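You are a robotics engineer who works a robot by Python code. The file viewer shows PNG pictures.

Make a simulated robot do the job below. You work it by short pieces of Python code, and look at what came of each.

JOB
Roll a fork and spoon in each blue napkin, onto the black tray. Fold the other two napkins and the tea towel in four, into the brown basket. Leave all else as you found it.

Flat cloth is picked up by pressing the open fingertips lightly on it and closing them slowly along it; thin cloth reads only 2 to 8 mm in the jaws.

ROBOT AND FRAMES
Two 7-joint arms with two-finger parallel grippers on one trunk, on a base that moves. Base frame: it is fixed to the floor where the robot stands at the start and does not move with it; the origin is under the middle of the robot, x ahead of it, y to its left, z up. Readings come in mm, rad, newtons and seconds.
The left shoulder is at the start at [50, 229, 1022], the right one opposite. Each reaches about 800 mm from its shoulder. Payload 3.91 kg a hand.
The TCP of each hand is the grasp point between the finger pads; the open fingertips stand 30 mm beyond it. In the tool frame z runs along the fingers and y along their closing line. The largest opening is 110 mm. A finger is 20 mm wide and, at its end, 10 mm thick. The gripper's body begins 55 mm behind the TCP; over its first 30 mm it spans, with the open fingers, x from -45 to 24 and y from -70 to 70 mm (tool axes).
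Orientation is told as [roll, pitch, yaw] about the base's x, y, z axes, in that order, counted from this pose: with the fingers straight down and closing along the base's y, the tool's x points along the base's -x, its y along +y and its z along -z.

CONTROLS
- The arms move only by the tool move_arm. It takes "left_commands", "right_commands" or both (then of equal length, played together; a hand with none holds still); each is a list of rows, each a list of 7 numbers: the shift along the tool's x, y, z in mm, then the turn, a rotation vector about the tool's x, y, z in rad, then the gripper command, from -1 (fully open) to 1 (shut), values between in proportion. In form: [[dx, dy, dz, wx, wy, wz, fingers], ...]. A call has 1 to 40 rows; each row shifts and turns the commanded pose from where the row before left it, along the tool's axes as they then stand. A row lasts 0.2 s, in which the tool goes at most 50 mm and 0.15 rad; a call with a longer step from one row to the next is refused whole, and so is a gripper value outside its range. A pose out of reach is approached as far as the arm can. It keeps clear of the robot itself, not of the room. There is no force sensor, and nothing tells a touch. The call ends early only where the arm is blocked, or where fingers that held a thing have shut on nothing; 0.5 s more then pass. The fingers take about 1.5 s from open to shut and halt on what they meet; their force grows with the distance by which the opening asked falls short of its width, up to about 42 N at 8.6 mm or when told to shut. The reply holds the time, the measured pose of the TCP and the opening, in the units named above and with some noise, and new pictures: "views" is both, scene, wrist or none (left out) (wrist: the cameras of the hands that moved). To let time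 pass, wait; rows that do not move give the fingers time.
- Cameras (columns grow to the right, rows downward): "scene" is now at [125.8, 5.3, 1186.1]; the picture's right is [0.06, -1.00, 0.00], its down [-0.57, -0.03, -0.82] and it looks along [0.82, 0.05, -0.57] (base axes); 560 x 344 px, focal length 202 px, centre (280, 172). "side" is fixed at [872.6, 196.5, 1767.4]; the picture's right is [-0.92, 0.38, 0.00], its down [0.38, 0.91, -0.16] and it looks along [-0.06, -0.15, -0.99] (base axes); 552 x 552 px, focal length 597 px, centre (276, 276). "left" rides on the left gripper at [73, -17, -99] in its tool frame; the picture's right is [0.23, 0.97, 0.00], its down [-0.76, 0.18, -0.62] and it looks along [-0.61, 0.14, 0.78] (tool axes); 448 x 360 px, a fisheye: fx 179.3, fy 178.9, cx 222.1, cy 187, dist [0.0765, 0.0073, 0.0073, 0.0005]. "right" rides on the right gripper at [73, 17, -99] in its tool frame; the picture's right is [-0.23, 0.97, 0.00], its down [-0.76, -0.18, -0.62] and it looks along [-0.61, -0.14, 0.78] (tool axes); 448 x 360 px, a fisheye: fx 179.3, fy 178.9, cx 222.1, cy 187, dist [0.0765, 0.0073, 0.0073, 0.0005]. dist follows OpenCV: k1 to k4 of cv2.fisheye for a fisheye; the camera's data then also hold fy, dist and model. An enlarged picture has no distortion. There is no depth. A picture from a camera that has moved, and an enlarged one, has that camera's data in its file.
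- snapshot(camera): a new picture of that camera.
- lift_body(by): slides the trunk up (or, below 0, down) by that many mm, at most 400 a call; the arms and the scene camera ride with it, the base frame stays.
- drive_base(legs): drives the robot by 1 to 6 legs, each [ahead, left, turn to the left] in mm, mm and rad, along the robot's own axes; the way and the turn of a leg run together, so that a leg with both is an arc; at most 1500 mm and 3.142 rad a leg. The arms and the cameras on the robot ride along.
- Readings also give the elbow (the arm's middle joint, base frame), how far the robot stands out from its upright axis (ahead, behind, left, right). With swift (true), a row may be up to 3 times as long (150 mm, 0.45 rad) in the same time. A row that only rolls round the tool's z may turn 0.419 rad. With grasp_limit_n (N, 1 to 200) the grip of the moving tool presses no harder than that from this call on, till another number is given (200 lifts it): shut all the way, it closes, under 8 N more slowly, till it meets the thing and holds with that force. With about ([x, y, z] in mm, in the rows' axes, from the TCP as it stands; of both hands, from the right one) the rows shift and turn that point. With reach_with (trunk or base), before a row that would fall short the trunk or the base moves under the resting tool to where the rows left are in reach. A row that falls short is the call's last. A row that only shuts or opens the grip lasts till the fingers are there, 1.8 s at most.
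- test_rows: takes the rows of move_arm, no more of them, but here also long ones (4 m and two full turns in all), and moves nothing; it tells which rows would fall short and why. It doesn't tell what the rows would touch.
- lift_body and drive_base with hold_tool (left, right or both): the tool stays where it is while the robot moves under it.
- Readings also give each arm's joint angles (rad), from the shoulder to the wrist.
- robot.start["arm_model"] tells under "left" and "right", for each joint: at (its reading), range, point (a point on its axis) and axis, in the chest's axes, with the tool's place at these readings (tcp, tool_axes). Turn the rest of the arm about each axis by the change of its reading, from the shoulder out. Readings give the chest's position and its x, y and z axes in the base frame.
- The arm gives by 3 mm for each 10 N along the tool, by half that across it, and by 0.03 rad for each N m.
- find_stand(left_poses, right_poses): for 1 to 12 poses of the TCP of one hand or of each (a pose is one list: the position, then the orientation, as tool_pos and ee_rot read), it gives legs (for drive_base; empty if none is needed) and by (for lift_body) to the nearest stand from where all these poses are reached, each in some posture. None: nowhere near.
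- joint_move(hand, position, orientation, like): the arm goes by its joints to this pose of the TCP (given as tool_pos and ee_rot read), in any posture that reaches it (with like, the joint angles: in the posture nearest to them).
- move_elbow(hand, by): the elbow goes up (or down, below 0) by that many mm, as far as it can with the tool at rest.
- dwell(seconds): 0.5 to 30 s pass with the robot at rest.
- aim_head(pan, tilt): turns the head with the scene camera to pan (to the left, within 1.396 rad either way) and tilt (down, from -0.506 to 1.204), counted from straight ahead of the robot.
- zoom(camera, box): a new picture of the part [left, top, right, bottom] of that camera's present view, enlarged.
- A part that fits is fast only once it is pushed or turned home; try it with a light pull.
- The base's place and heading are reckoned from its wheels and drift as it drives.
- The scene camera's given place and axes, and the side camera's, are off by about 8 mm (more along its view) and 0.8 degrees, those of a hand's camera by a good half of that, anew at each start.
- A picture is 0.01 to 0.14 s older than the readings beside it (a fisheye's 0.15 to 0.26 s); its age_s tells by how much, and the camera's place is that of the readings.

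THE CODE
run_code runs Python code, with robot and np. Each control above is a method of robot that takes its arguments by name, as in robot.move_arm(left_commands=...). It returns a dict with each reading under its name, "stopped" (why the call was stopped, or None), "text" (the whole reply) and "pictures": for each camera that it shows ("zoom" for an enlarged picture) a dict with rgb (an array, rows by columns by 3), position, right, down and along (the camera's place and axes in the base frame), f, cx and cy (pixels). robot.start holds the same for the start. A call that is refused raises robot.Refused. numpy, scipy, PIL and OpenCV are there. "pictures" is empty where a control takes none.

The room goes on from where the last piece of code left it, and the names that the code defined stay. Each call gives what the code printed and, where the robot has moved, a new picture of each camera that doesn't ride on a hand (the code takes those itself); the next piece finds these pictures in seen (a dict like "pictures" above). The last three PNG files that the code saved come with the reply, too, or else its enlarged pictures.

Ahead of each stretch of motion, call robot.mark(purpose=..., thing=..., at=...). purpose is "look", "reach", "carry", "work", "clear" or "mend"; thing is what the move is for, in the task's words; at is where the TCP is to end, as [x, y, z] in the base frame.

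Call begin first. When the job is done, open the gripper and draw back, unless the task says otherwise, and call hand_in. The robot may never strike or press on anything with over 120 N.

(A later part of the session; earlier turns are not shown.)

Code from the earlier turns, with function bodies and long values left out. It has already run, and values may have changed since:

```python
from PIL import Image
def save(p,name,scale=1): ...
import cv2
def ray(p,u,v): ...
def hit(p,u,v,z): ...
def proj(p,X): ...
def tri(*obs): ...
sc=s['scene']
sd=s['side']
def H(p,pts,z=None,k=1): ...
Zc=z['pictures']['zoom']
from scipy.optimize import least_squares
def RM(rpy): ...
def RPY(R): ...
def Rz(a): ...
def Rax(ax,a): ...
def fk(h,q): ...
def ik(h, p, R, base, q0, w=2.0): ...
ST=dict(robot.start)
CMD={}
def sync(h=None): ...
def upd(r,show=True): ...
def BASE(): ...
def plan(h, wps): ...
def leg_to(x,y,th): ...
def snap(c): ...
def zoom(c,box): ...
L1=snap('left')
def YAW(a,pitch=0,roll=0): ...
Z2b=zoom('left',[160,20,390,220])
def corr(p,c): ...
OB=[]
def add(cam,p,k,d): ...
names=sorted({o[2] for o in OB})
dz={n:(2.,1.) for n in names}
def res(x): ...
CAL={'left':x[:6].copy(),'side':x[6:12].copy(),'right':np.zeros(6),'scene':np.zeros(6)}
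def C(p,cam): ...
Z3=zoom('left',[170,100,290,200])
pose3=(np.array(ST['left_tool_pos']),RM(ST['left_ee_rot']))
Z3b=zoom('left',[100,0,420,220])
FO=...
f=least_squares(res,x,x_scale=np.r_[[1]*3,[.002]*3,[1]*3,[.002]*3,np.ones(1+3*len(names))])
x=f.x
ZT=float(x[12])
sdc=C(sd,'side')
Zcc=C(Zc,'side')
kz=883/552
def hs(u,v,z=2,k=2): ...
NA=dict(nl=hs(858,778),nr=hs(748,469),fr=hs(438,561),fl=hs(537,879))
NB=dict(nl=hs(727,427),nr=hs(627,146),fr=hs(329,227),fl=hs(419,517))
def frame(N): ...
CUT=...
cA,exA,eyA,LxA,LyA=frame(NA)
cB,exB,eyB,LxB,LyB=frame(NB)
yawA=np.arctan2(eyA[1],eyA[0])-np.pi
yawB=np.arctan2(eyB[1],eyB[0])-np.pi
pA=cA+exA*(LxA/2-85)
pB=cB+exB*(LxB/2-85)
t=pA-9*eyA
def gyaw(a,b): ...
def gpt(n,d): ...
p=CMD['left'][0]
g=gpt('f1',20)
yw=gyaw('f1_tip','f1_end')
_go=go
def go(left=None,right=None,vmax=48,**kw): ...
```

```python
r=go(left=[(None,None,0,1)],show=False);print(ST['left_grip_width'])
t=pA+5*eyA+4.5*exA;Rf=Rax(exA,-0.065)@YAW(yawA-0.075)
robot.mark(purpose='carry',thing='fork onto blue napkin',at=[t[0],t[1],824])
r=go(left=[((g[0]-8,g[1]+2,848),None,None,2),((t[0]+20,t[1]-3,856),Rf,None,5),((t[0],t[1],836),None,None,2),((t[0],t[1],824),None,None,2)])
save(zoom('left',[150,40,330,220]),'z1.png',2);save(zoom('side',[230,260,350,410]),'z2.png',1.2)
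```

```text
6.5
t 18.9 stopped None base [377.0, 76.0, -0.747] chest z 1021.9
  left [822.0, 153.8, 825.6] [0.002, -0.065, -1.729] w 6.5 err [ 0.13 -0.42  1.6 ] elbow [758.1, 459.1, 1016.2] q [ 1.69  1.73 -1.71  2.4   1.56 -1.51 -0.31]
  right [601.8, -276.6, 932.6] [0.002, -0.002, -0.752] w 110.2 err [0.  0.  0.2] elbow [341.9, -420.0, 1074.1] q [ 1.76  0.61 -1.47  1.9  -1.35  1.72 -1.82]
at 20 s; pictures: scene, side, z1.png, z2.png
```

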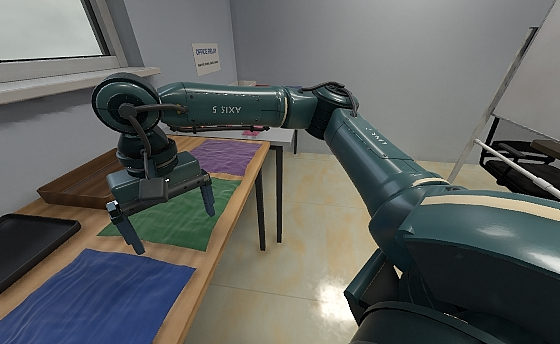

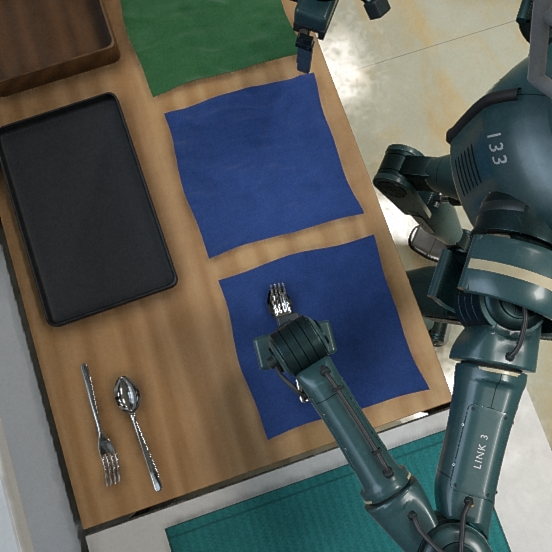

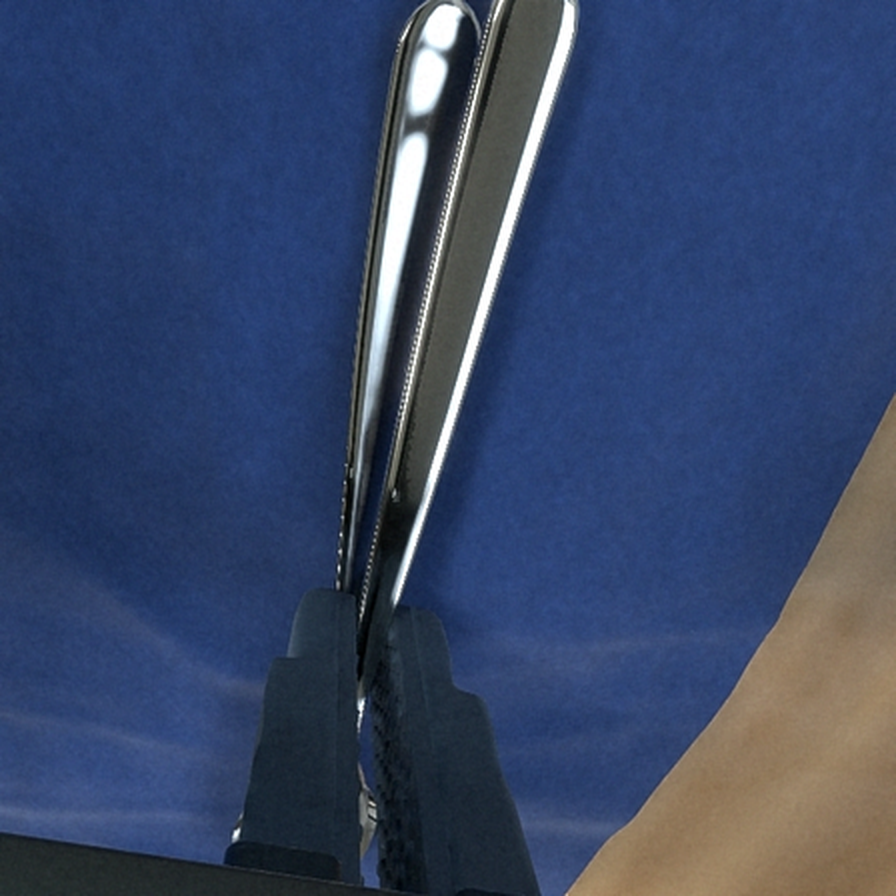

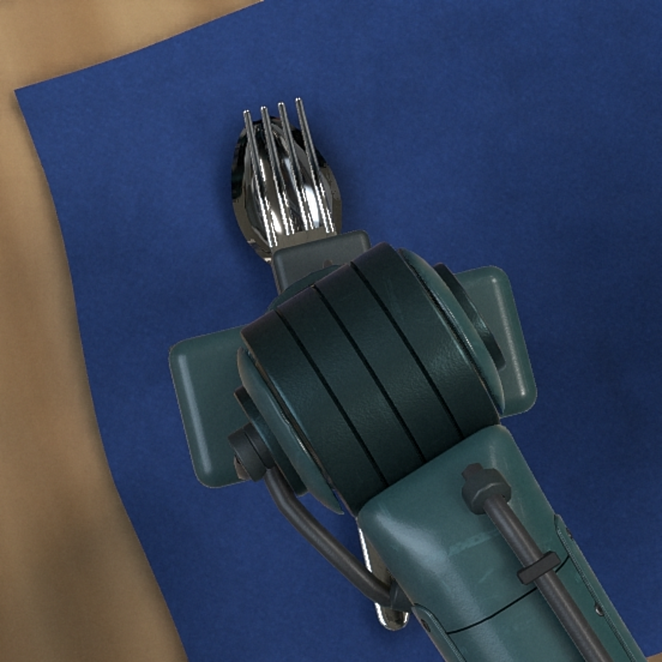

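```python
p=CMD['left'][0]
r=go(left=[((p[0],p[1],825.5),None,20,2),(None,None,20,1)],show=False)
g=gpt('sp2',23);yw=gyaw('sp2_neck','sp2_end');print(g,yw)
robot.mark(purpose='reach',thing='spoon',at=[g[0],g[1],813])
r=go(left=[((p[0]+2,p[1],860),None,28,2),((g[0]-25,g[1]-2,860),YAW(yw),28,6),((g[0],g[1],835),None,None,2),((g[0],g[1],813),None,None,3)])
save(zoom('left',[170,100,290,200]),'z1.png',1.2);save(zoom('side',[210,230,440,450]),'z2.png',1.5)
```

```text
[1097.9   178.98  790.86] -1.6083712009871627
t 23.7 stopped None base [377.0, 76.0, -0.747] chest z 1021.1
  left [1098.6, 178.7, 813.1] [-0.004, -0.003, -1.613] w 28.2 err [ 0.7  -0.28  0.1 ] elbow [850.0, 346.0, 1022.9] q [ 1.61  1.25 -1.69  1.17  1.62 -1.5  -0.96]
  right [602.1, -276.6, 932.5] [0.002, -0.002, -0.752] w 110.2 err [0.3 0.  0.1] elbow [341.9, -420.0, 1074.1] q [ 1.76  0.61 -1.47  1.9  -1.35  1.72 -1.82]
at 24 s; pictures: scene, side, z1.png, z2.png
```

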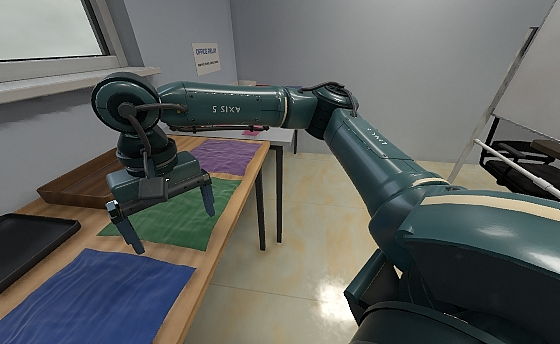

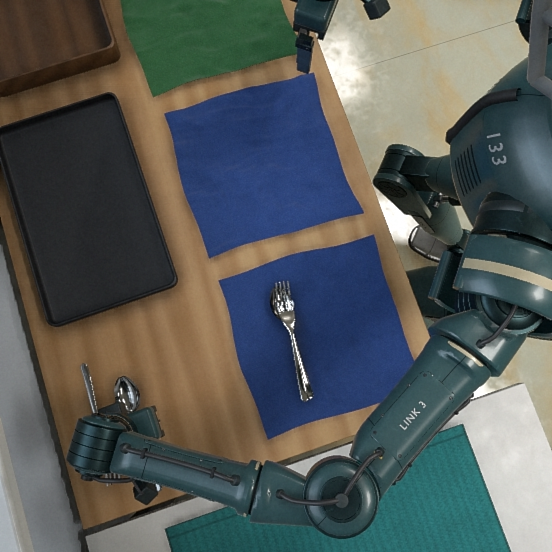

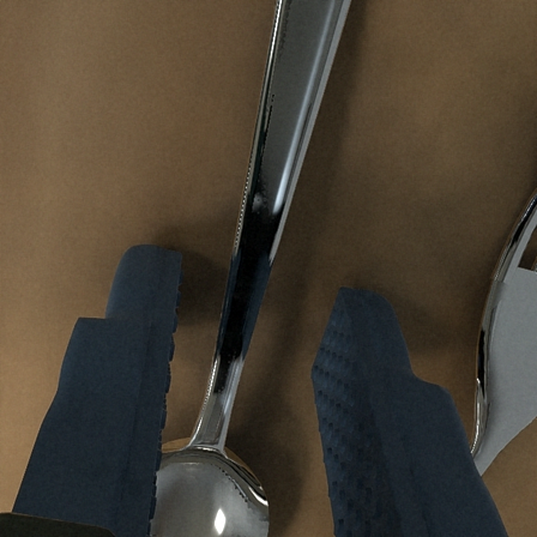

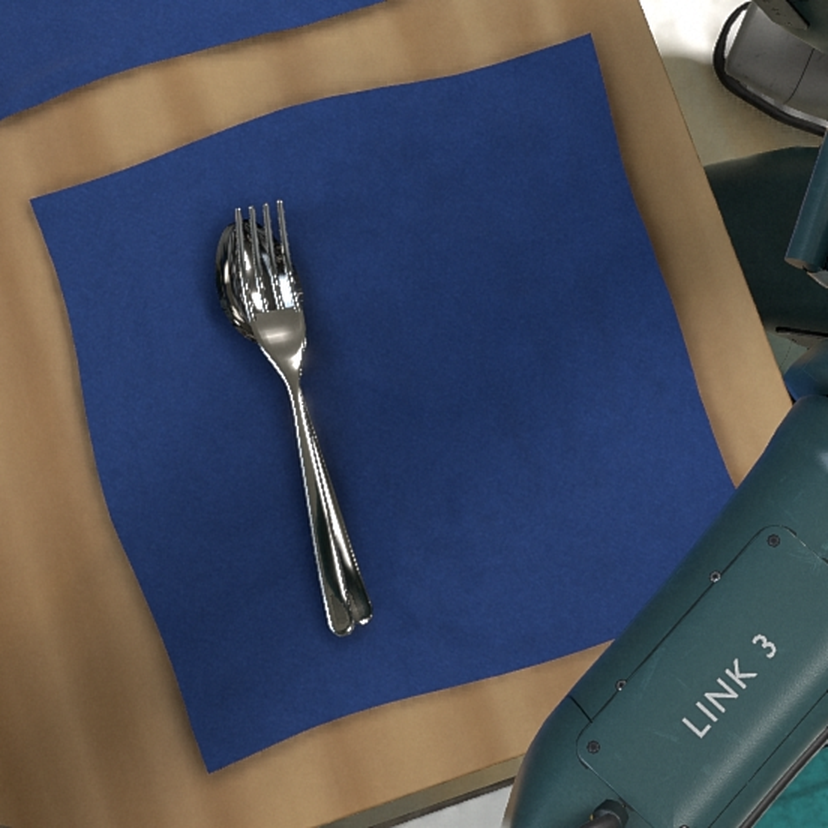

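```python
r=go(left=[(None,None,0,1)],show=False);print(ST['left_grip_width'])
t=pB-9*eyB
robot.mark(purpose='carry',thing='spoon onto blue napkin',at=[t[0],t[1],815])
r=go(left=[((g[0]-12,g[1]-4,845),None,None,2),((935,10,858),None,None,6),((t[0]+15,t[1]+18,850),YAW(yawB),None,5),((t[0],t[1],828),None,None,2),((t[0],t[1],815),None,None,2)])
Zs=zoom('side',[0,340,200,552]);save(Zs,'z2.png',1.5)
for v in(48,53,57,60):
    print(v,[hit(sc,230,v,z) for z in(1060,1080,1100)])
```

```text
5.4
t 28.5 stopped None base [377.0, 76.0, -0.747] chest z 1021.3
  left [794.2, -172.2, 815.1] [0.002, 0.004, -1.655] w 5.4 err [ 0.22 -0.72  0.1 ] elbow [866.0, 118.0, 1030.1] q [ 1.61  0.5  -1.67  1.64  1.6  -1.49  0.22]
  right [602.1, -276.7, 932.5] [0.002, -0.002, -0.752] w 110.2 err [ 0.3 -0.1  0.1] elbow [341.9, -420.0, 1074.1] q [ 1.76  0.61 -1.47  1.9  -1.35  1.72 -1.82]
48 [array([2276.75,  585.49, 1060.  ]), array([1935.6 ,  493.47, 1080.  ]), array([1594.45,  401.45, 1100.  ])]
53 [array([1760.49,  450.57, 1060.  ]), array([1501.22,  379.95, 1080.  ]), array([1241.95,  309.33, 1100.  ])]
57 [array([1492.22,  380.47, 1060.  ]), array([1275.5 ,  320.96, 1080.  ]), array([1058.78,  261.46, 1100.  ])]
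60 [array([1340.12,  340.72, 1060.  ]), array([1147.53,  287.52, 1080.  ]), array([ 954.93,  234.32, 1100.  ])]
at 29 s; pictures: scene, side, z2.png
```

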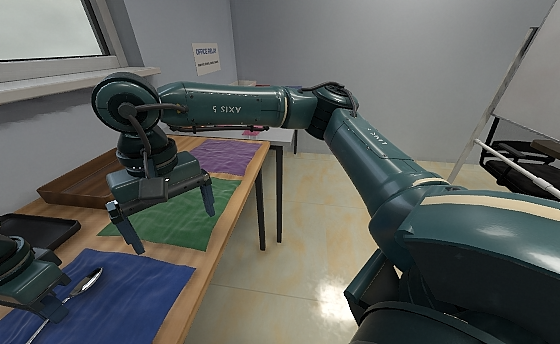

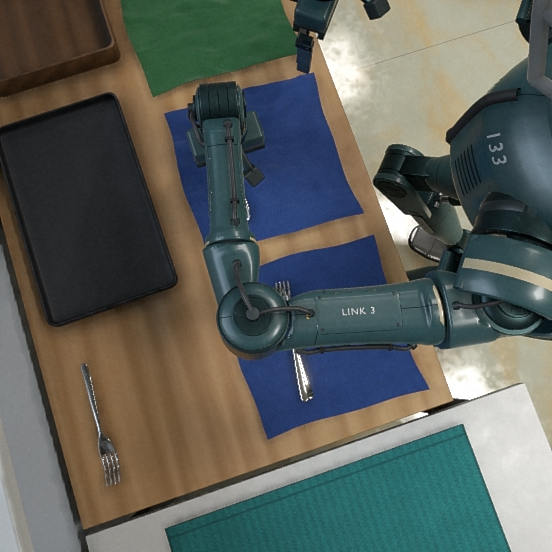

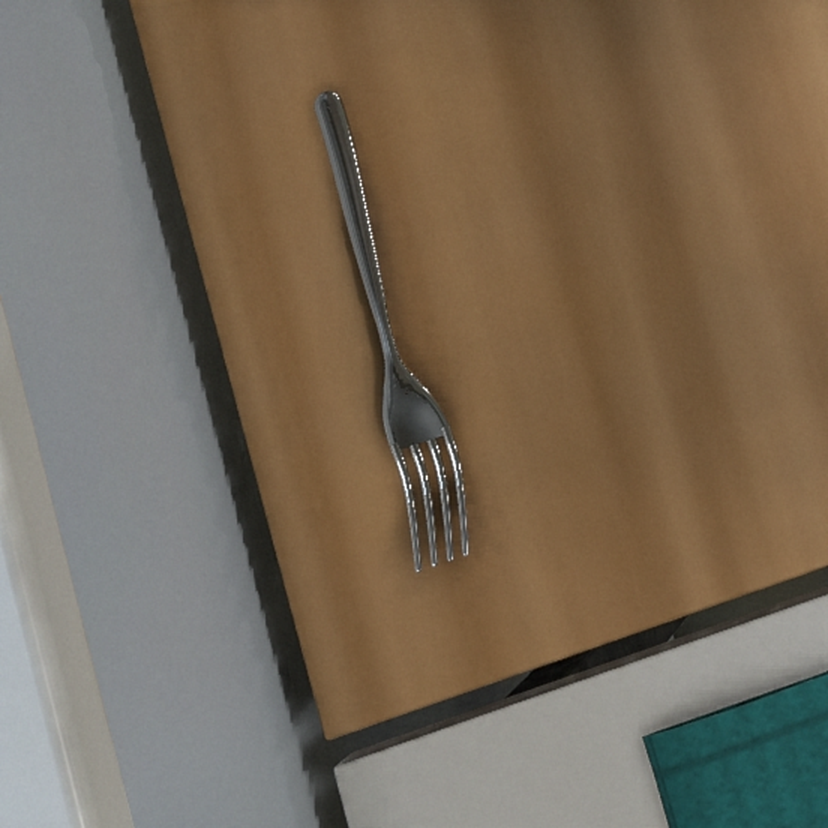

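```python
p=CMD['left'][0]
r=go(left=[(None,None,22,2),(None,None,22,1)],show=False)
g=gpt('f2',20);yw=gyaw('f2_tip','f2_end')+2*np.pi;print(g,yw)
Rg=Rax([0,1,0],-0.12)@YAW(yw)
robot.mark(purpose='reach',thing='fork',at=[g[0]-3.6,g[1],813.5])
w=[((p[0]+1,p[1]+1,855),None,28,2),((900,-50,868),YAW(-0.55),28,8),((1020,70,862),YAW(0.55),28,8),((1105,136,843),Rg,26,7),((g[0]-12,g[1],830),None,26,2),((g[0]-3.0,g[1],814),None,26,3)]
go(left=w,test=True)
r=go(left=w)
save(zoom('left',[170,100,290,200]),'z1.png',1.2);save(zoom('side',[150,60,380,280]),'z2.png',1.5)
```

```text
[1152.49  141.25  790.86] 1.4828270008468536
left_commands 30 max step 26.2 0.138
every row is in reach
t 36.3 stopped None base [377.0, 76.0, -0.747] chest z 1021.4
  left [1149.2, 140.7, 814.3] [-0.117, -0.009, 1.485] w 25.2 err [-0.29 -0.55  0.3 ] elbow [869.1, 294.0, 1024.0] q [ 1.6   1.07 -1.71  0.94  1.58 -1.4   2.1 ]
  right [602.0, -276.6, 932.5] [0.002, -0.002, -0.752] w 110.2 err [0.2 0.  0.1] elbow [341.9, -420.0, 1074.1] q [ 1.76  0.61 -1.47  1.9  -1.35  1.72 -1.82]
at 36 s; pictures: scene, side, z1.png, z2.png
```

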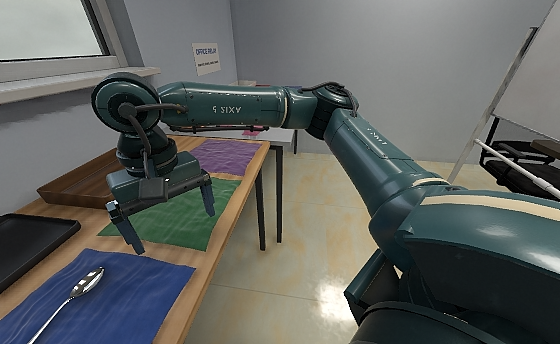

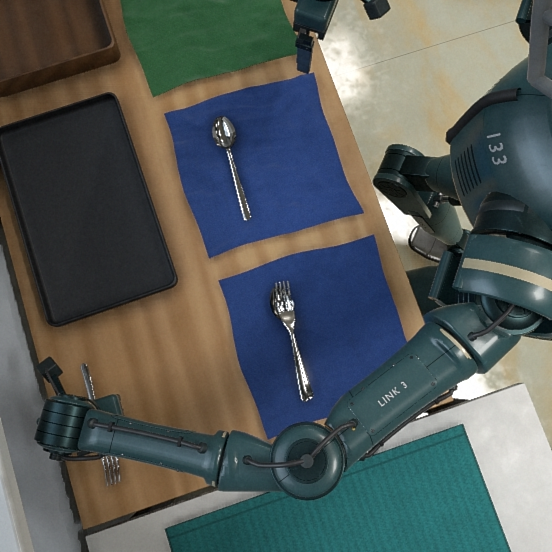

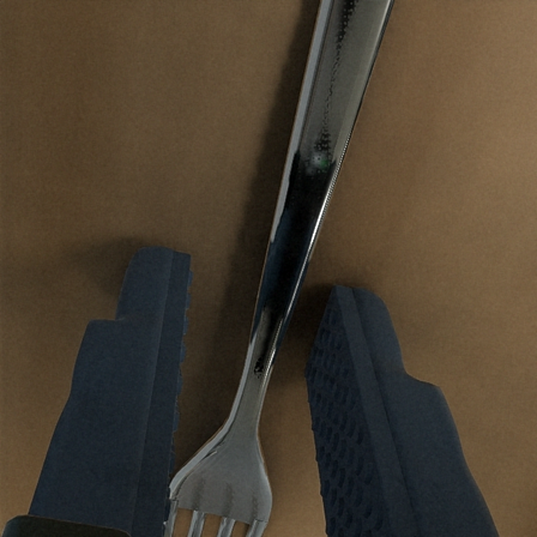

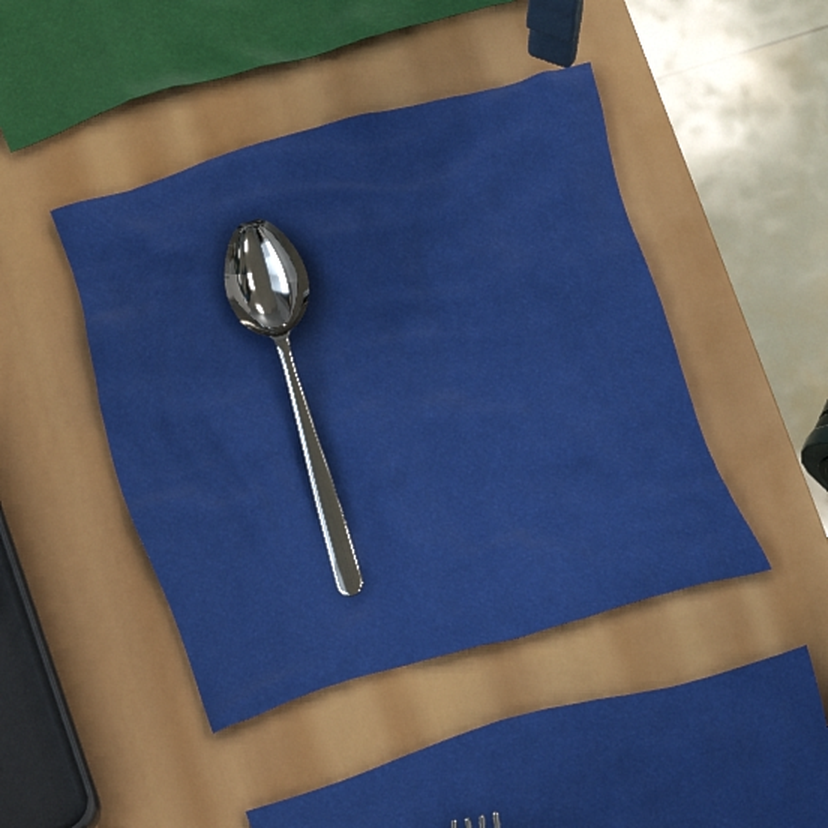

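```python
r=go(left=[(None,None,0,1)],show=False);print(ST['left_grip_width'])
t=pB+6*eyB+4.0*exB;Rf=Rax(exB,-0.065)@YAW(yawB-0.075)@Rax([1,0,0],-0.05)
robot.mark(purpose='carry',thing='fork onto blue napkin',at=[t[0],t[1],824])
r=go(left=[((1140,140,824),None,None,1),((1100,130,843),None,None,2),((1015,70,862),YAW(0.5),None,7),((900,-50,866),YAW(-0.6),None,8),((t[0]+4,t[1]+4,850),Rf,None,8),((t[0],t[1],834),None,None,2),((t[0],t[1],824.5),None,None,2)])
save(zoom('left',[150,40,330,220]),'z1.png',1.5);save(zoom('scene',[0,230,160,344]),'z2.png',1.5)
```

```text
6.1
t 43.4 stopped None base [377.0, 76.0, -0.747] chest z 1020.9
  left [799.6, -158.2, 825.8] [0.054, -0.07, -1.731] w 6.1 err [ 0.34 -1.24  1.3 ] elbow [872.9, 144.9, 1036.1] q [ 1.64  0.59 -1.67  1.76  1.55 -1.44  0.19]
  right [602.0, -276.6, 932.7] [0.002, -0.002, -0.752] w 110.2 err [0.2 0.  0.3] elbow [342.0, -419.9, 1073.0] q [ 1.76  0.61 -1.47  1.9  -1.35  1.72 -1.82]
at 43 s; pictures: scene, side, z1.png, z2.png
```

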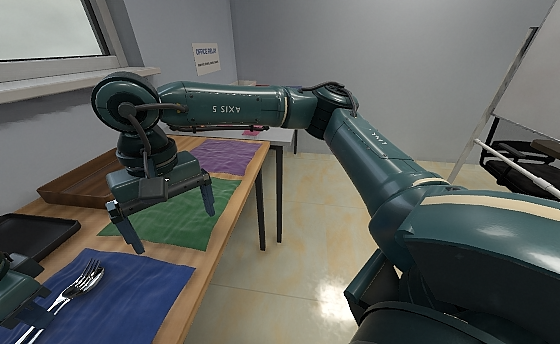

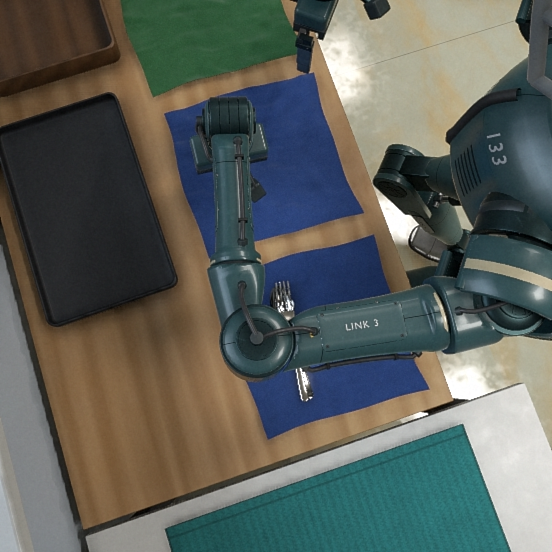

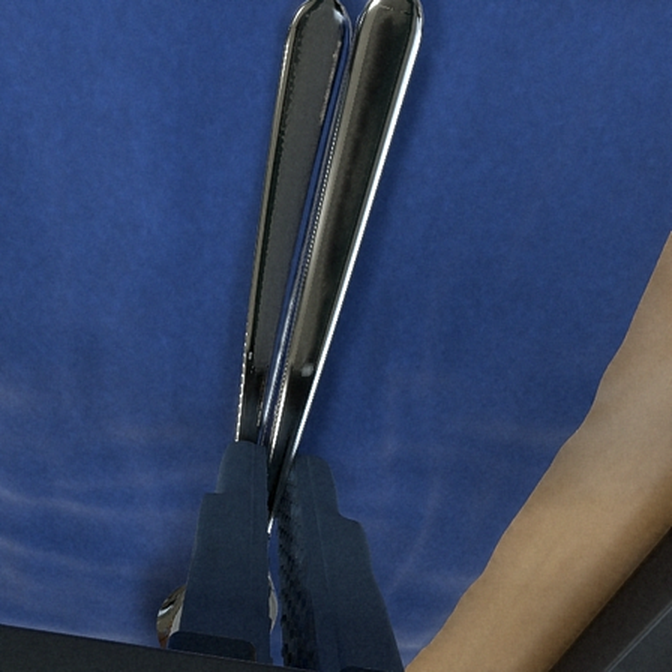

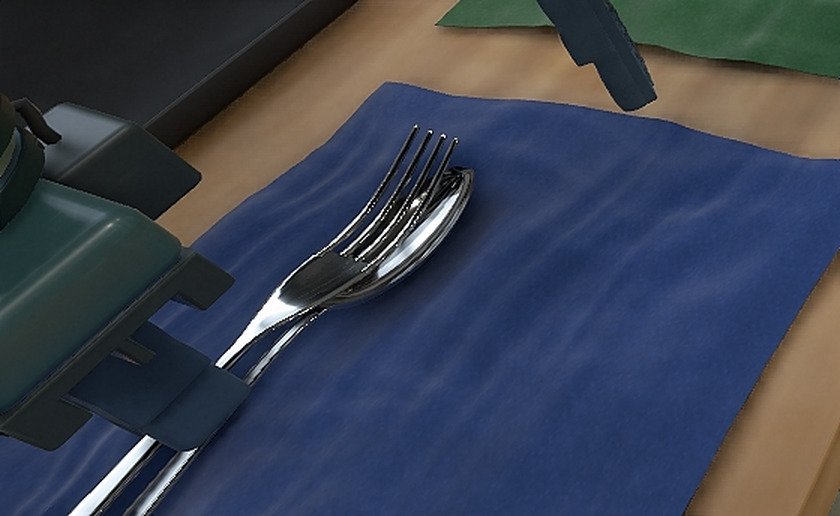

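```python
p=CMD['left'][0]
robot.mark(purpose='clear',thing='fork',at=[p[0]+30,p[1]+70,910])
r=go(left=[((p[0],p[1],825.5),None,20,2),(None,None,20,1),((p[0]+1,p[1]+3,860),None,28,2),((p[0]+75,p[1]+20,910),YAW(-2.1),32,4)],show=False)
print(hit(sc,628/3,920/3,0),hit(sc,697/3,855/3,0))
robot.mark(purpose='reach',thing='left blue napkin',at=[860,250,910])
r=robot.drive_base(legs=[leg_to(325,110,-0.087)]);upd(r,False);sync();upd(r)
r=robot.aim_head(pan=0.0,tilt=0.8);upd(r,False)
save(r['pictures']['scene'],'sc.png',2);L4=snap('left');save(L4,'l.png',2);R4=snap('right');save(R4,'r.png',2)
```

```text
[570.72 401.47   0.  ] [686.4  308.34   0.  ]
t 48.7 stopped None base [325.7, 111.0, -0.082] chest z 1021.4
  left [849.2, 248.0, 910.2] [-0.002, -0.002, -1.435] w 32.3 err [0. 0. 0.] elbow [663.1, 482.1, 1068.1] q [ 1.75  0.63 -1.59  1.52  1.71 -1.67 -0.47]
  right [720.1, -29.8, 932.4] [0.0, -0.002, -0.087] w 110.2 err [0. 0. 0.] elbow [604.0, -303.1, 1073.9] q [ 1.76  0.61 -1.47  1.9  -1.35  1.72 -1.82]
at 50 s; pictures: scene, side, sc.png, l.png, r.png
```

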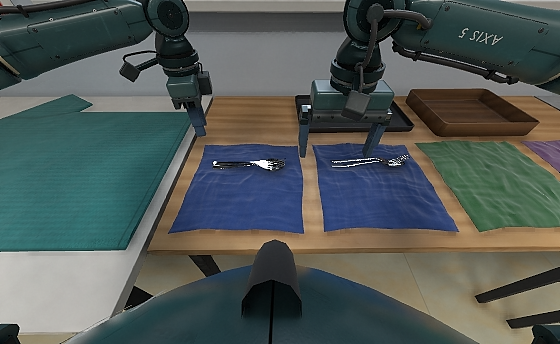

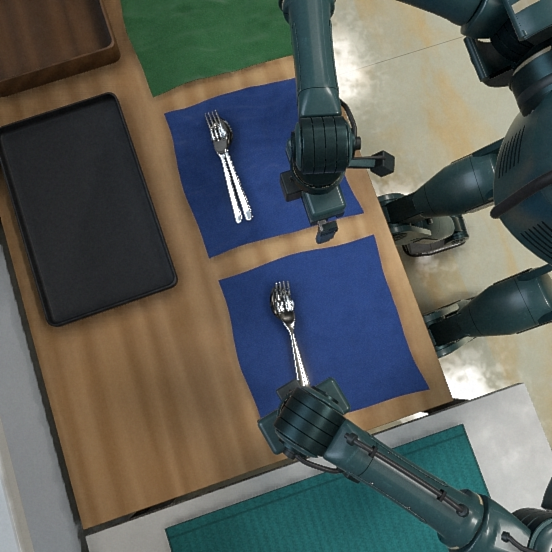

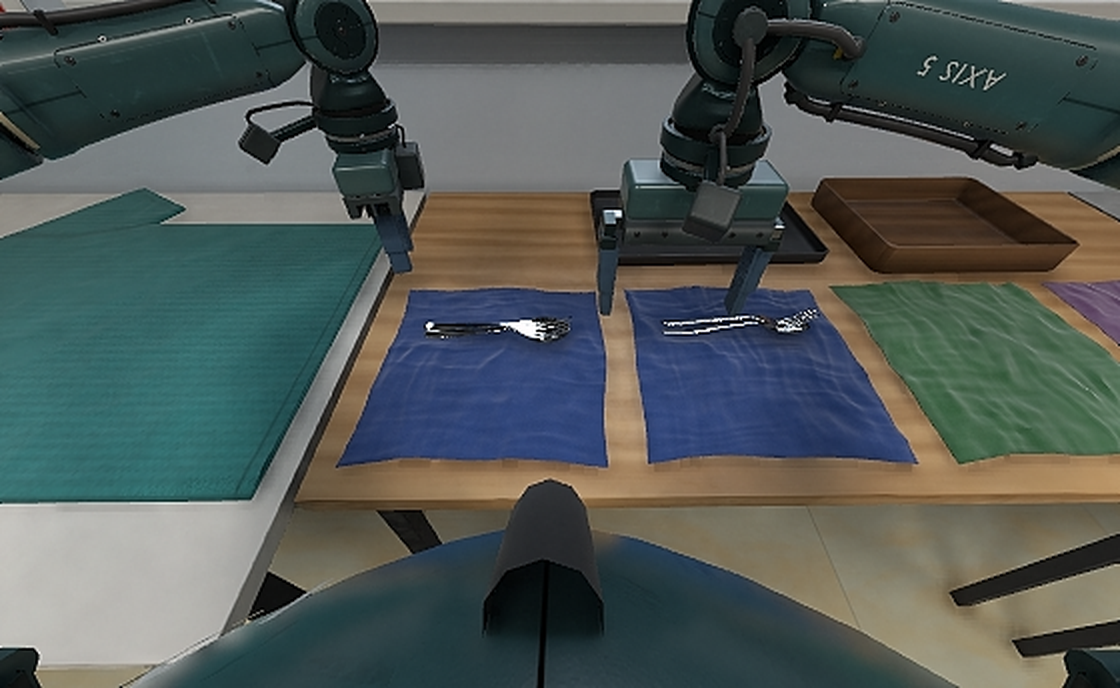

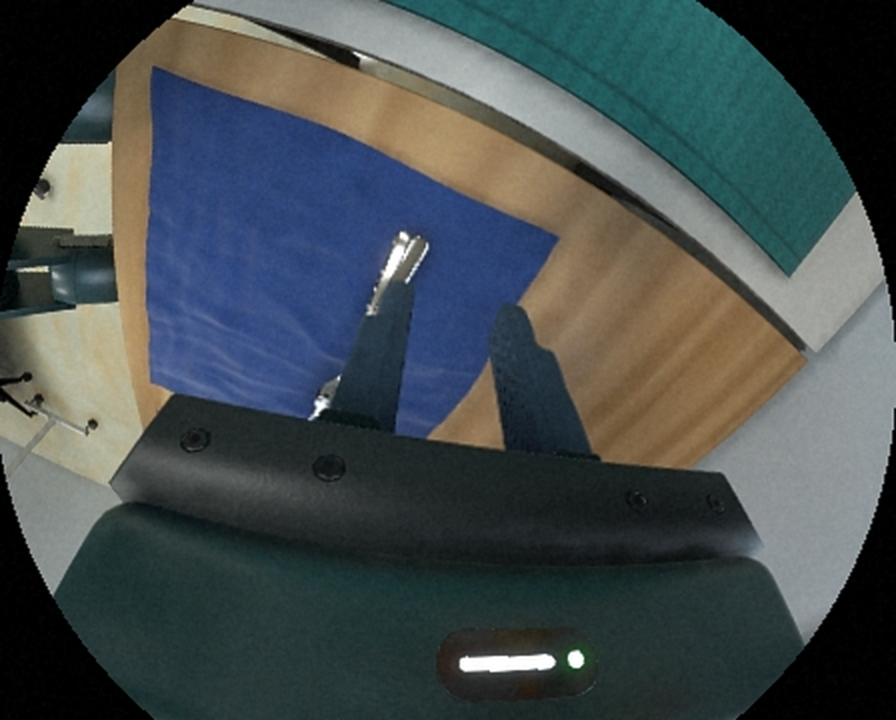

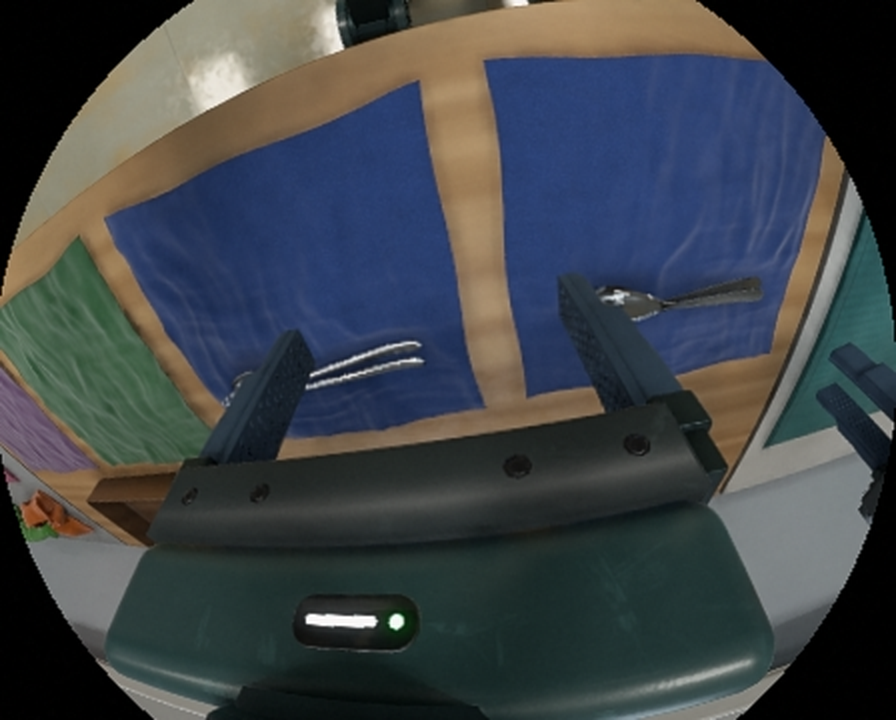

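```python
SC4=snap('scene');Z4s=zoom('scene',[150,130,470,250]);save(Z4s,'z1.png',2.5)
pose4r=(np.array(ST['right_tool_pos']),RM(ST['right_ee_rot']))
Z4r=zoom('right',[120,100,330,240]);save(Z4r,'z2.png',2.5)
q,e,el=ik('right',(880,55,895),YAW(yawA+np.pi),BASE(),np.array([1.7,0.5,-1.65,1.0,1.65,-1.55,-0.5]));print(q,e,el)
robot.mark(purpose='reach',thing='far edge of left blue napkin',at=[880,55,895])
r=robot.joint_move(hand='right',position=[880,55,895],orientation=[0,0,float(yawA+np.pi)],like=[float(a) for a in q]);upd(r,False);sync();upd(r)
R5=snap('right');save(R5,'r.png',3)
```

```text
[ 1.72  0.08 -1.61  0.99  1.71 -1.63 -0.66] 0.014674845071617723 [ 662.75 -151.88 1065.37]
t 55.1 stopped None base [325.7, 111.1, -0.082] chest z 1022.4
  left [849.1, 248.5, 910.1] [-0.002, -0.002, -1.435] w 32.3 err [0. 0. 0.] elbow [662.9, 482.8, 1069.1] q [ 1.75  0.63 -1.59  1.52  1.71 -1.66 -0.47]
  right [879.8, 55.7, 895.2] [0.0, 0.002, 1.484] w 110.2 err [0. 0. 0.] elbow [664.1, -152.2, 1056.2] q [ 1.68  0.09 -1.54  1.    1.64 -1.66 -0.65]
at 55 s; pictures: scene, side, z1.png, z2.png, r.png
```

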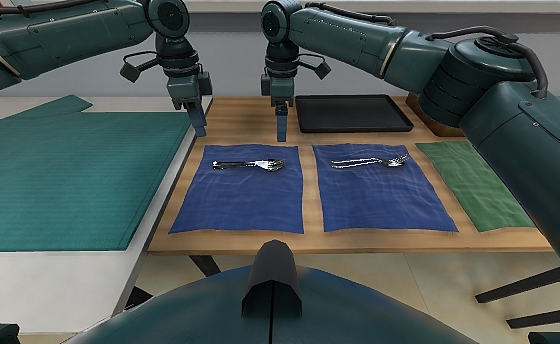

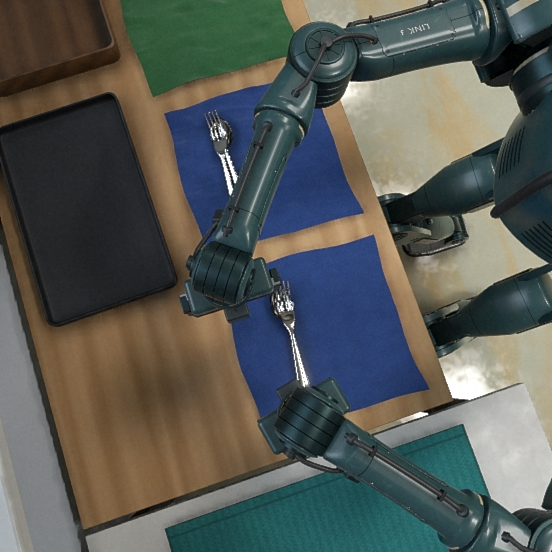

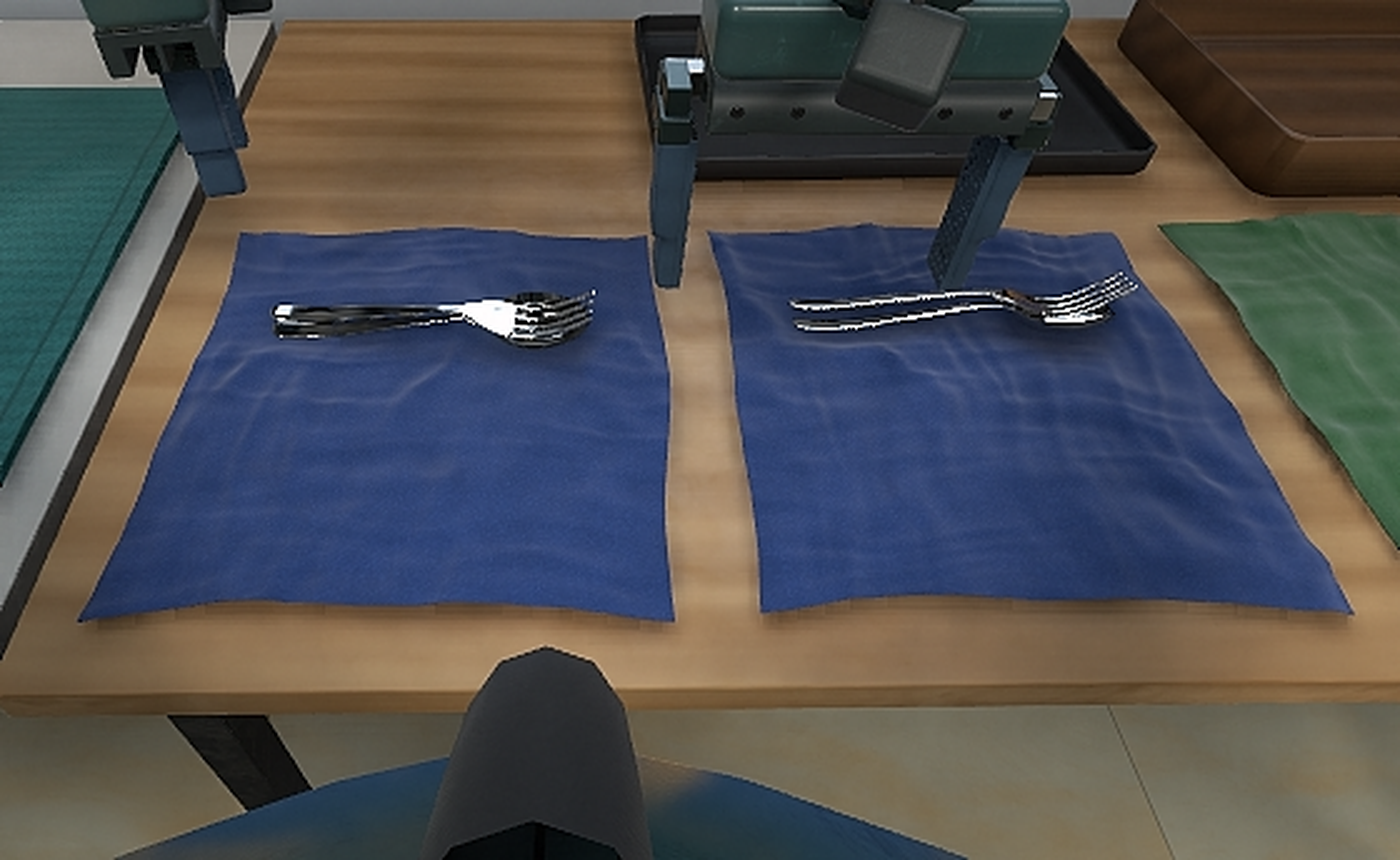

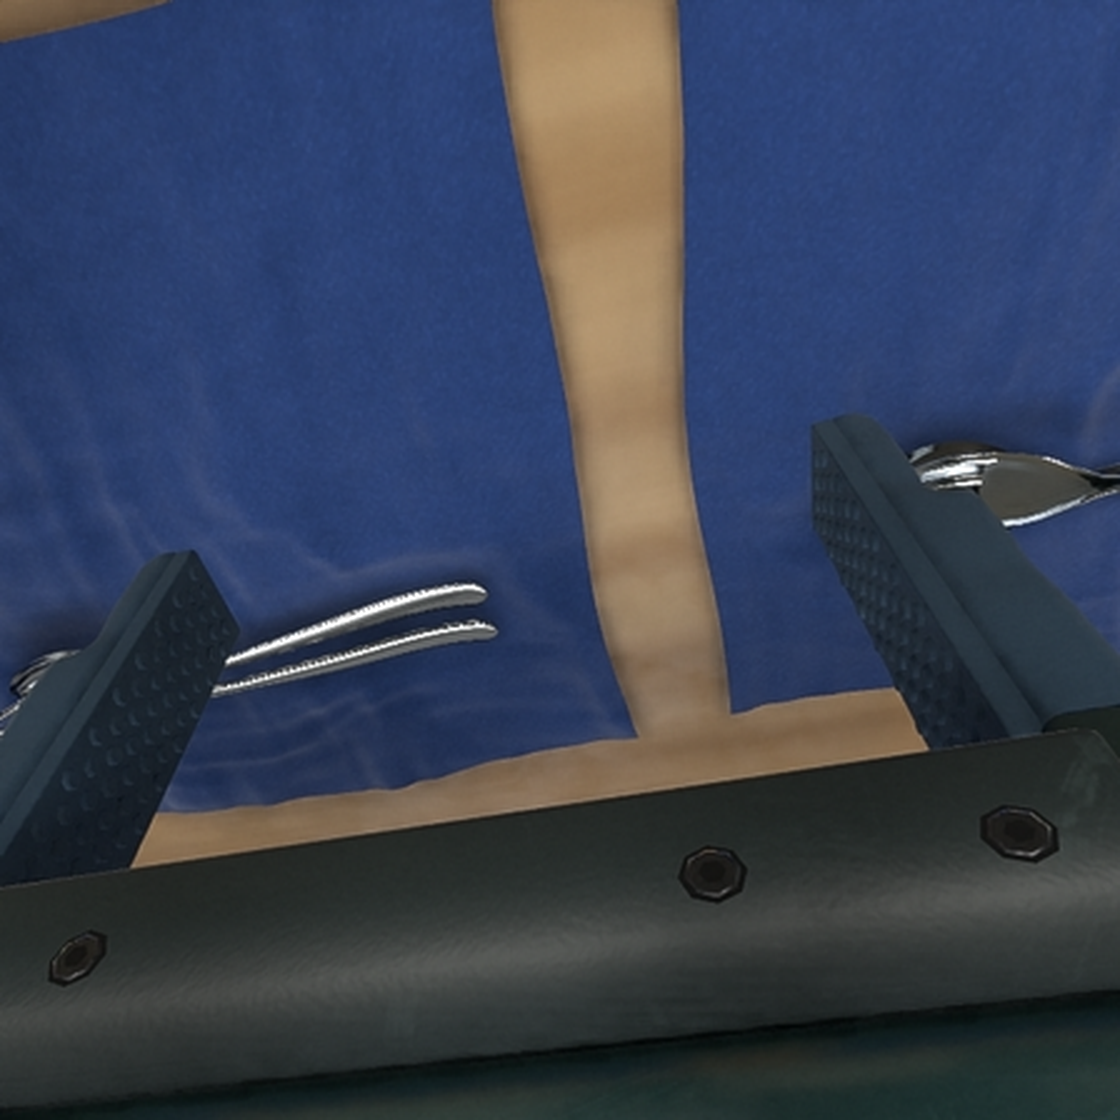

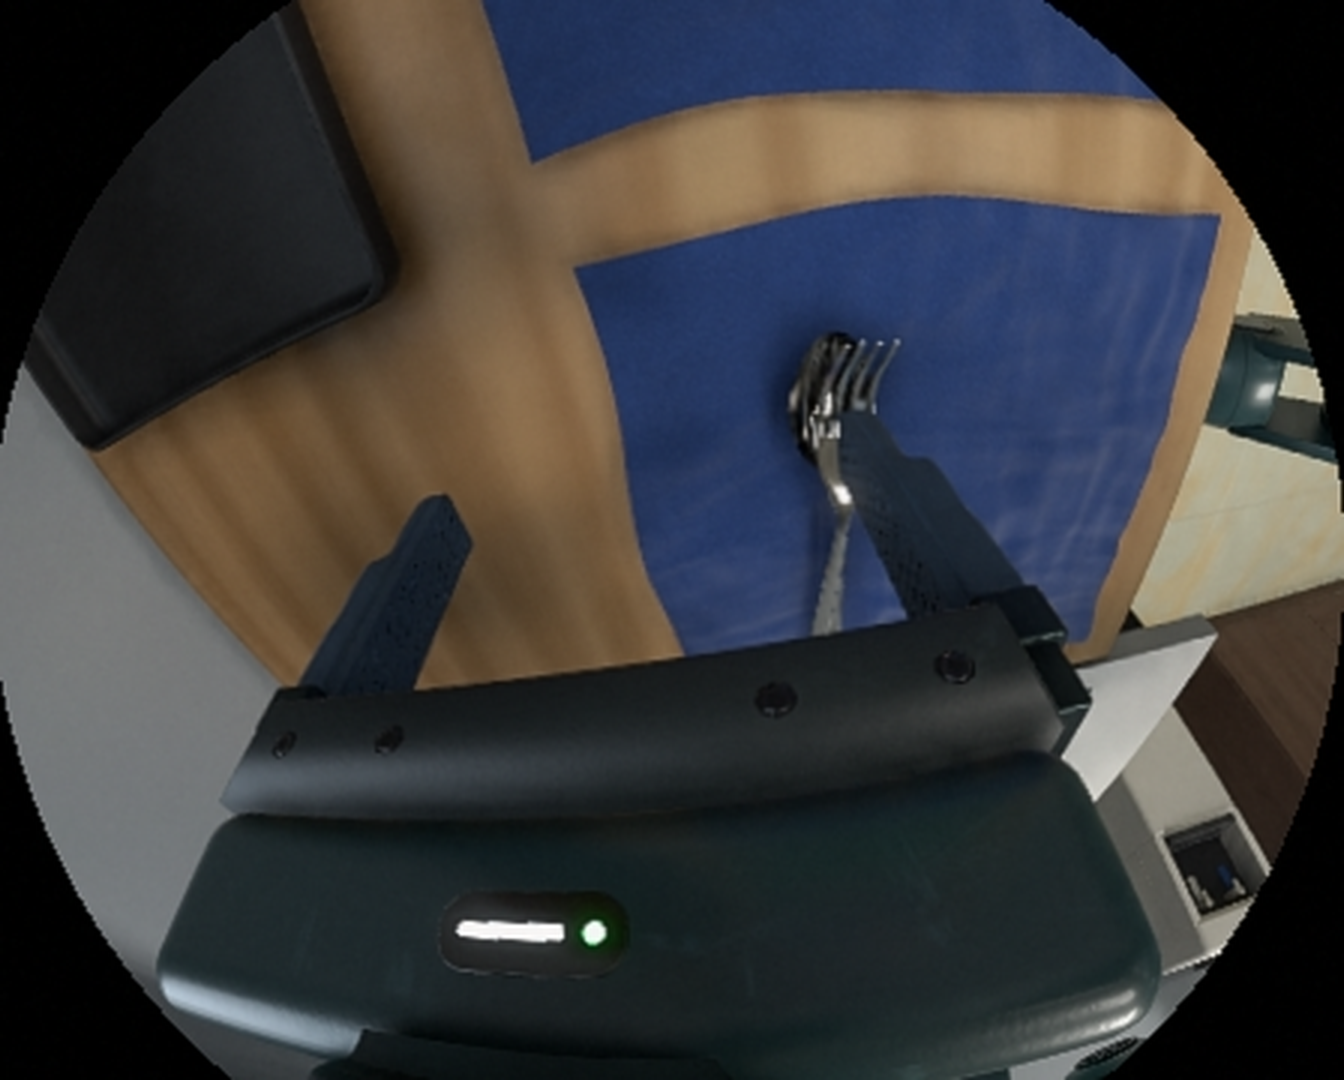

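```python
add('side',sd,2,dict(A_nl=(858,778),A_nr=(748,469),B_nl=(727,427),B_nr=(627,146),G_nl=(611,104)))
add('scene',Z4s,2.5,dict(A_fl=(241,233),A_fr=(648,237),A_nr=(675,623),A_nl=(77,623),B_fl=(709,232),B_fr=(1115,233),B_nr=(1355,615),B_nl=(761,613),G_fl=(1158,225),tab_fl=(285,21)))
add('right',R4,2,dict(B_nl=(420,80),A_nr=(485,59),B_nr=(105,218),G_nl=(80,236),A_fl=(770,353)))
add('right',Z4r,2.5,dict(B_fl=(639,738),A_fr=(731,715)))
add('right',R5,3,dict(B_fl=(532,164),A_fr=(574,267),A_nr=(1221,214),A_nl=(1086,641)))
add('left',L4,2,dict(A_nl=(152,66),A_fl=(559,238),A_nr=(151,383),tab_fl=(807,359)))
FO2=[('left',)+a for a in FO]+[('right',Z4r,pose4r,(10,-55.8,30),(192/2.5,550/2.5)),('right',Z4r,pose4r,(-10,-55.8,30),(241/2.5,634/2.5)),('right',Z4r,pose4r,(10,55.8,30),(811/2.5,424/2.5)),('right',Z4r,pose4r,(-10,55.8,30),(812/2.5,529/2.5))]
names=sorted({o[2] for o in OB});dz={n:dz.get(n,(2.,1.)) for n in names}
grp={id(L1):0,id(Z2b):1,id(Z3b):2,id(R4):3,id(Z4r):3,id(R5):4,id(L4):5};old={id(L1),id(Z2b),id(Z3b)}
X0={n:hit(C(p,'side'),u,v,782) for cam,p,n,u,v in OB if cam=='side'}
cams=['left','right','scene','side']
def res2(x):
    Cc={c:x[6*i:6*i+6] for i,c in enumerate(cams)};zt=x[24];dr=x[25:28];pe=x[28:46].reshape(6,3);P=dict(zip(names,x[46:].reshape(-1,3)));r=[];cache={}
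    for cam,p,n,u,v in OB:
        sig={'left':.003,'right':.003,'side':.001,'scene':.002}[cam];X=P[n]
        if id(p) in old: X=Rz(dr[2])@(X-[350,90,0])+[350+dr[0],90+dr[1],0]
        if id(p) in grp: X=X+pe[grp[id(p)]]
        if id(p) not in cache: cache[id(p)]=corr(p,Cc[cam])
        r+=list((proj(cache[id(p)],X)[0]-[u,v])/p['f']/sig)
    for cam,p,(tp,R),X,uv in FO2: r+=list((proj(corr(p,Cc[cam]),tp+R@np.array(X))[0]-uv)/p['f']/0.004)
    for n in names: r.append((P[n][2]-zt-dz[n][0])/dz[n][1])
    for i,c in enumerate(cams):
        a,b=(4,.008) if i<2 else (9,.014);r+=list(Cc[c][:3]/a)+list(Cc[c][3:]/b)
    r+=[dr[0]/4,dr[1]/4,dr[2]/.01]+list(pe.ravel()/1.5)
    return np.array(r)
x0=np.r_[CAL['left'],np.zeros(12),CAL['side'],780,np.zeros(21),np.concatenate([X0[n] for n in names])]
f=least_squares(res2,x0,x_scale=np.r_[([1]*3+[.002]*3)*4,1,1,1,.002,np.ones(18+3*len(names))]);x=f.x
print('cost',f.cost,len(f.fun))
for i,c in enumerate(cams): CAL[c]=x[6*i:6*i+6].copy();print(c,CAL[c][:3],CAL[c][3:]*1000)
print('zt',x[24],'drift',x[25:27],x[27]*1000,'\n',x[28:46].reshape(6,3));ZT=float(x[24])
PT=dict(zip(names,x[46:].reshape(-1,3)))
for n in names: print(n,PT[n])
print(np.abs(f.fun[:2*len(OB)]).max())
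```

```text
cost 54.50430258249799 226
left [-3.36  1.58  8.16] [-2.63 -7.65  7.84]
right [ 7.91 -1.54 -1.35] [-11.86   3.51 -13.53]
scene [4.71 9.24 4.1 ] [-13.89   6.55   2.08]
side [-4.5  -4.96  1.33] [10.7  10.   -2.21]
zt 782.7708548502478 drift [-0.03  4.2 ] -5.257823313047751 
 [[ 0.43  0.68 -0.77]
 [ 0.76  0.49  0.53]
 [-1.19 -0.58  0.42]
 [ 1.69  0.6  -0.09]
 [-0.58 -2.88  0.94]
 [-1.16  1.39 -1.32]]
A_fl [912.89 275.49 785.76]
A_fr [891.03   5.71 784.84]
A_nl [641.72 302.94 783.92]
A_nr [618.93  33.71 785.13]
B_fl [891.73 -34.16 785.56]
B_fr [ 869.47 -304.88  785.04]
B_nl [620.29  -6.66 784.84]
B_nr [ 598.06 -276.79  784.53]
G_fl [ 877.53 -341.44  784.61]
G_nl [ 595.76 -318.76  784.46]
f1_end [1026.56  201.59  784.62]
f2_end [1143.63   49.4   785.5 ]
sp1_end [975.08 277.32 784.26]
sp1_neck [967.38 151.51 796.27]
sp1_tip [962.32  89.   792.69]
sp2_end [1099.59  282.27  784.74]
sp2_neck [1096.32  156.07  795.47]
sp2_tip [1092.49   93.82  795.77]
tab_fl [1227.75  289.77  782.72]
1.9597893936909443
at 55 s; pictures: none, as the robot has not moved
```

```python
TH=-0.0865;EX=np.array([np.cos(TH),np.sin(TH),0]);EY=np.array([-np.sin(TH),np.cos(TH),0]);EZ=np.array([0,0,1.])
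def W(a,b,z): return EX*a+EY*b+EZ*z      # table-aligned coordinates -> base
def TB(X): X=np.array(X);return np.array([X@EX,X@EY,X[2]])
def ortho(p,cam,a0,a1,b0,b1,z=None,s=2.,name=None,grid=50,pts=()):
    # top view: up = +a (away from robot), left = +b
    z=ZT+2 if z is None else z;pc=C(p,cam) if cam else p
    A,B=np.meshgrid(a1-(np.arange(int((a1-a0)*s))+.5)/s,b1-(np.arange(int((b1-b0)*s))+.5)/s,indexing='ij')
    X=A.reshape(-1,1)*EX+B.reshape(-1,1)*EY+z*EZ;uv=proj(pc,X).astype(np.float32)-.5
    im=cv2.remap(np.ascontiguousarray(p['rgb']),uv[:,0].reshape(A.shape),uv[:,1].reshape(A.shape),cv2.INTER_CUBIC)
    raw=im.copy()
    if name:
        im=np.clip(255*(im/255.)**0.75,0,255).astype(np.uint8);o=im.copy()
        for a in np.arange(np.ceil(a0/grid)*grid,a1,grid): y=int((a1-a)*s);cv2.line(o,(0,y),(o.shape[1],y),(255,255,255),1)
        for b in np.arange(np.ceil(b0/grid)*grid,b1,grid): xx=int((b1-b)*s);cv2.line(o,(xx,0),(xx,o.shape[0]),(255,255,255),1)
        im=cv2.addWeighted(im,.75,o,.25,0)
        for a in np.arange(np.ceil(a0/grid)*grid,a1,grid): cv2.putText(im,'%d'%a,(2,int((a1-a)*s)-2),0,.45,(255,255,0),1)
        for b in np.arange(np.ceil(b0/grid)*grid,b1,grid): cv2.putText(im,'%d'%b,(int((b1-b)*s)+2,12),0,.45,(255,255,0),1)
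        for a,b in pts: cv2.circle(im,(int((b1-b)*s),int((a1-a)*s)),3,(255,0,0),-1)
        Image.fromarray(im).save(name)
    return raw
def isblue(im): im=im.astype(int);return (im[...,2]>im[...,0]+25)&(im[...,2]>im[...,1]+15)
for n in('A_fl','A_fr','A_nl','A_nr','B_fl','B_fr','B_nl','B_nr'): print(n,TB(PT[n]))
im=ortho(sd,'side',560,1230,-420,420,s=1.5,name='o.png')
im=ortho(sd,'side',590,920,-260,380,s=2);m=isblue(im)
for b in(335,320,305,290,220,150,135,120,105,20,0,-20,-160,-180,-200):
    i=np.where(m[:,int((380-b)*2)])[0];print(b,920-i.min()/2,920-(i.max()+1)/2)
```

```text
A_fl [885.68 353.33 785.76]
A_fr [887.2   82.67 784.84]
A_nl [613.15 357.24 783.92]
A_nr [613.7   87.05 785.13]
B_fl [891.34  43.01 785.56]
B_fr [ 892.56 -228.62  785.04]
B_nl [618.55  46.96 784.84]
B_nr [ 619.74 -224.09  784.53]
335 886.5 617.0
320 886.5 620.0
305 886.5 622.0
290 887.5 623.0
220 894.0 621.0
150 886.5 621.0
135 885.5 619.5
120 885.0 617.5
105 885.5 616.0
20 891.5 622.5
0 892.0 626.5
-20 893.0 628.0
-160 893.5 627.0
-180 891.5 624.5
-200 891.0 622.0
at 55 s; pictures: o.png
```

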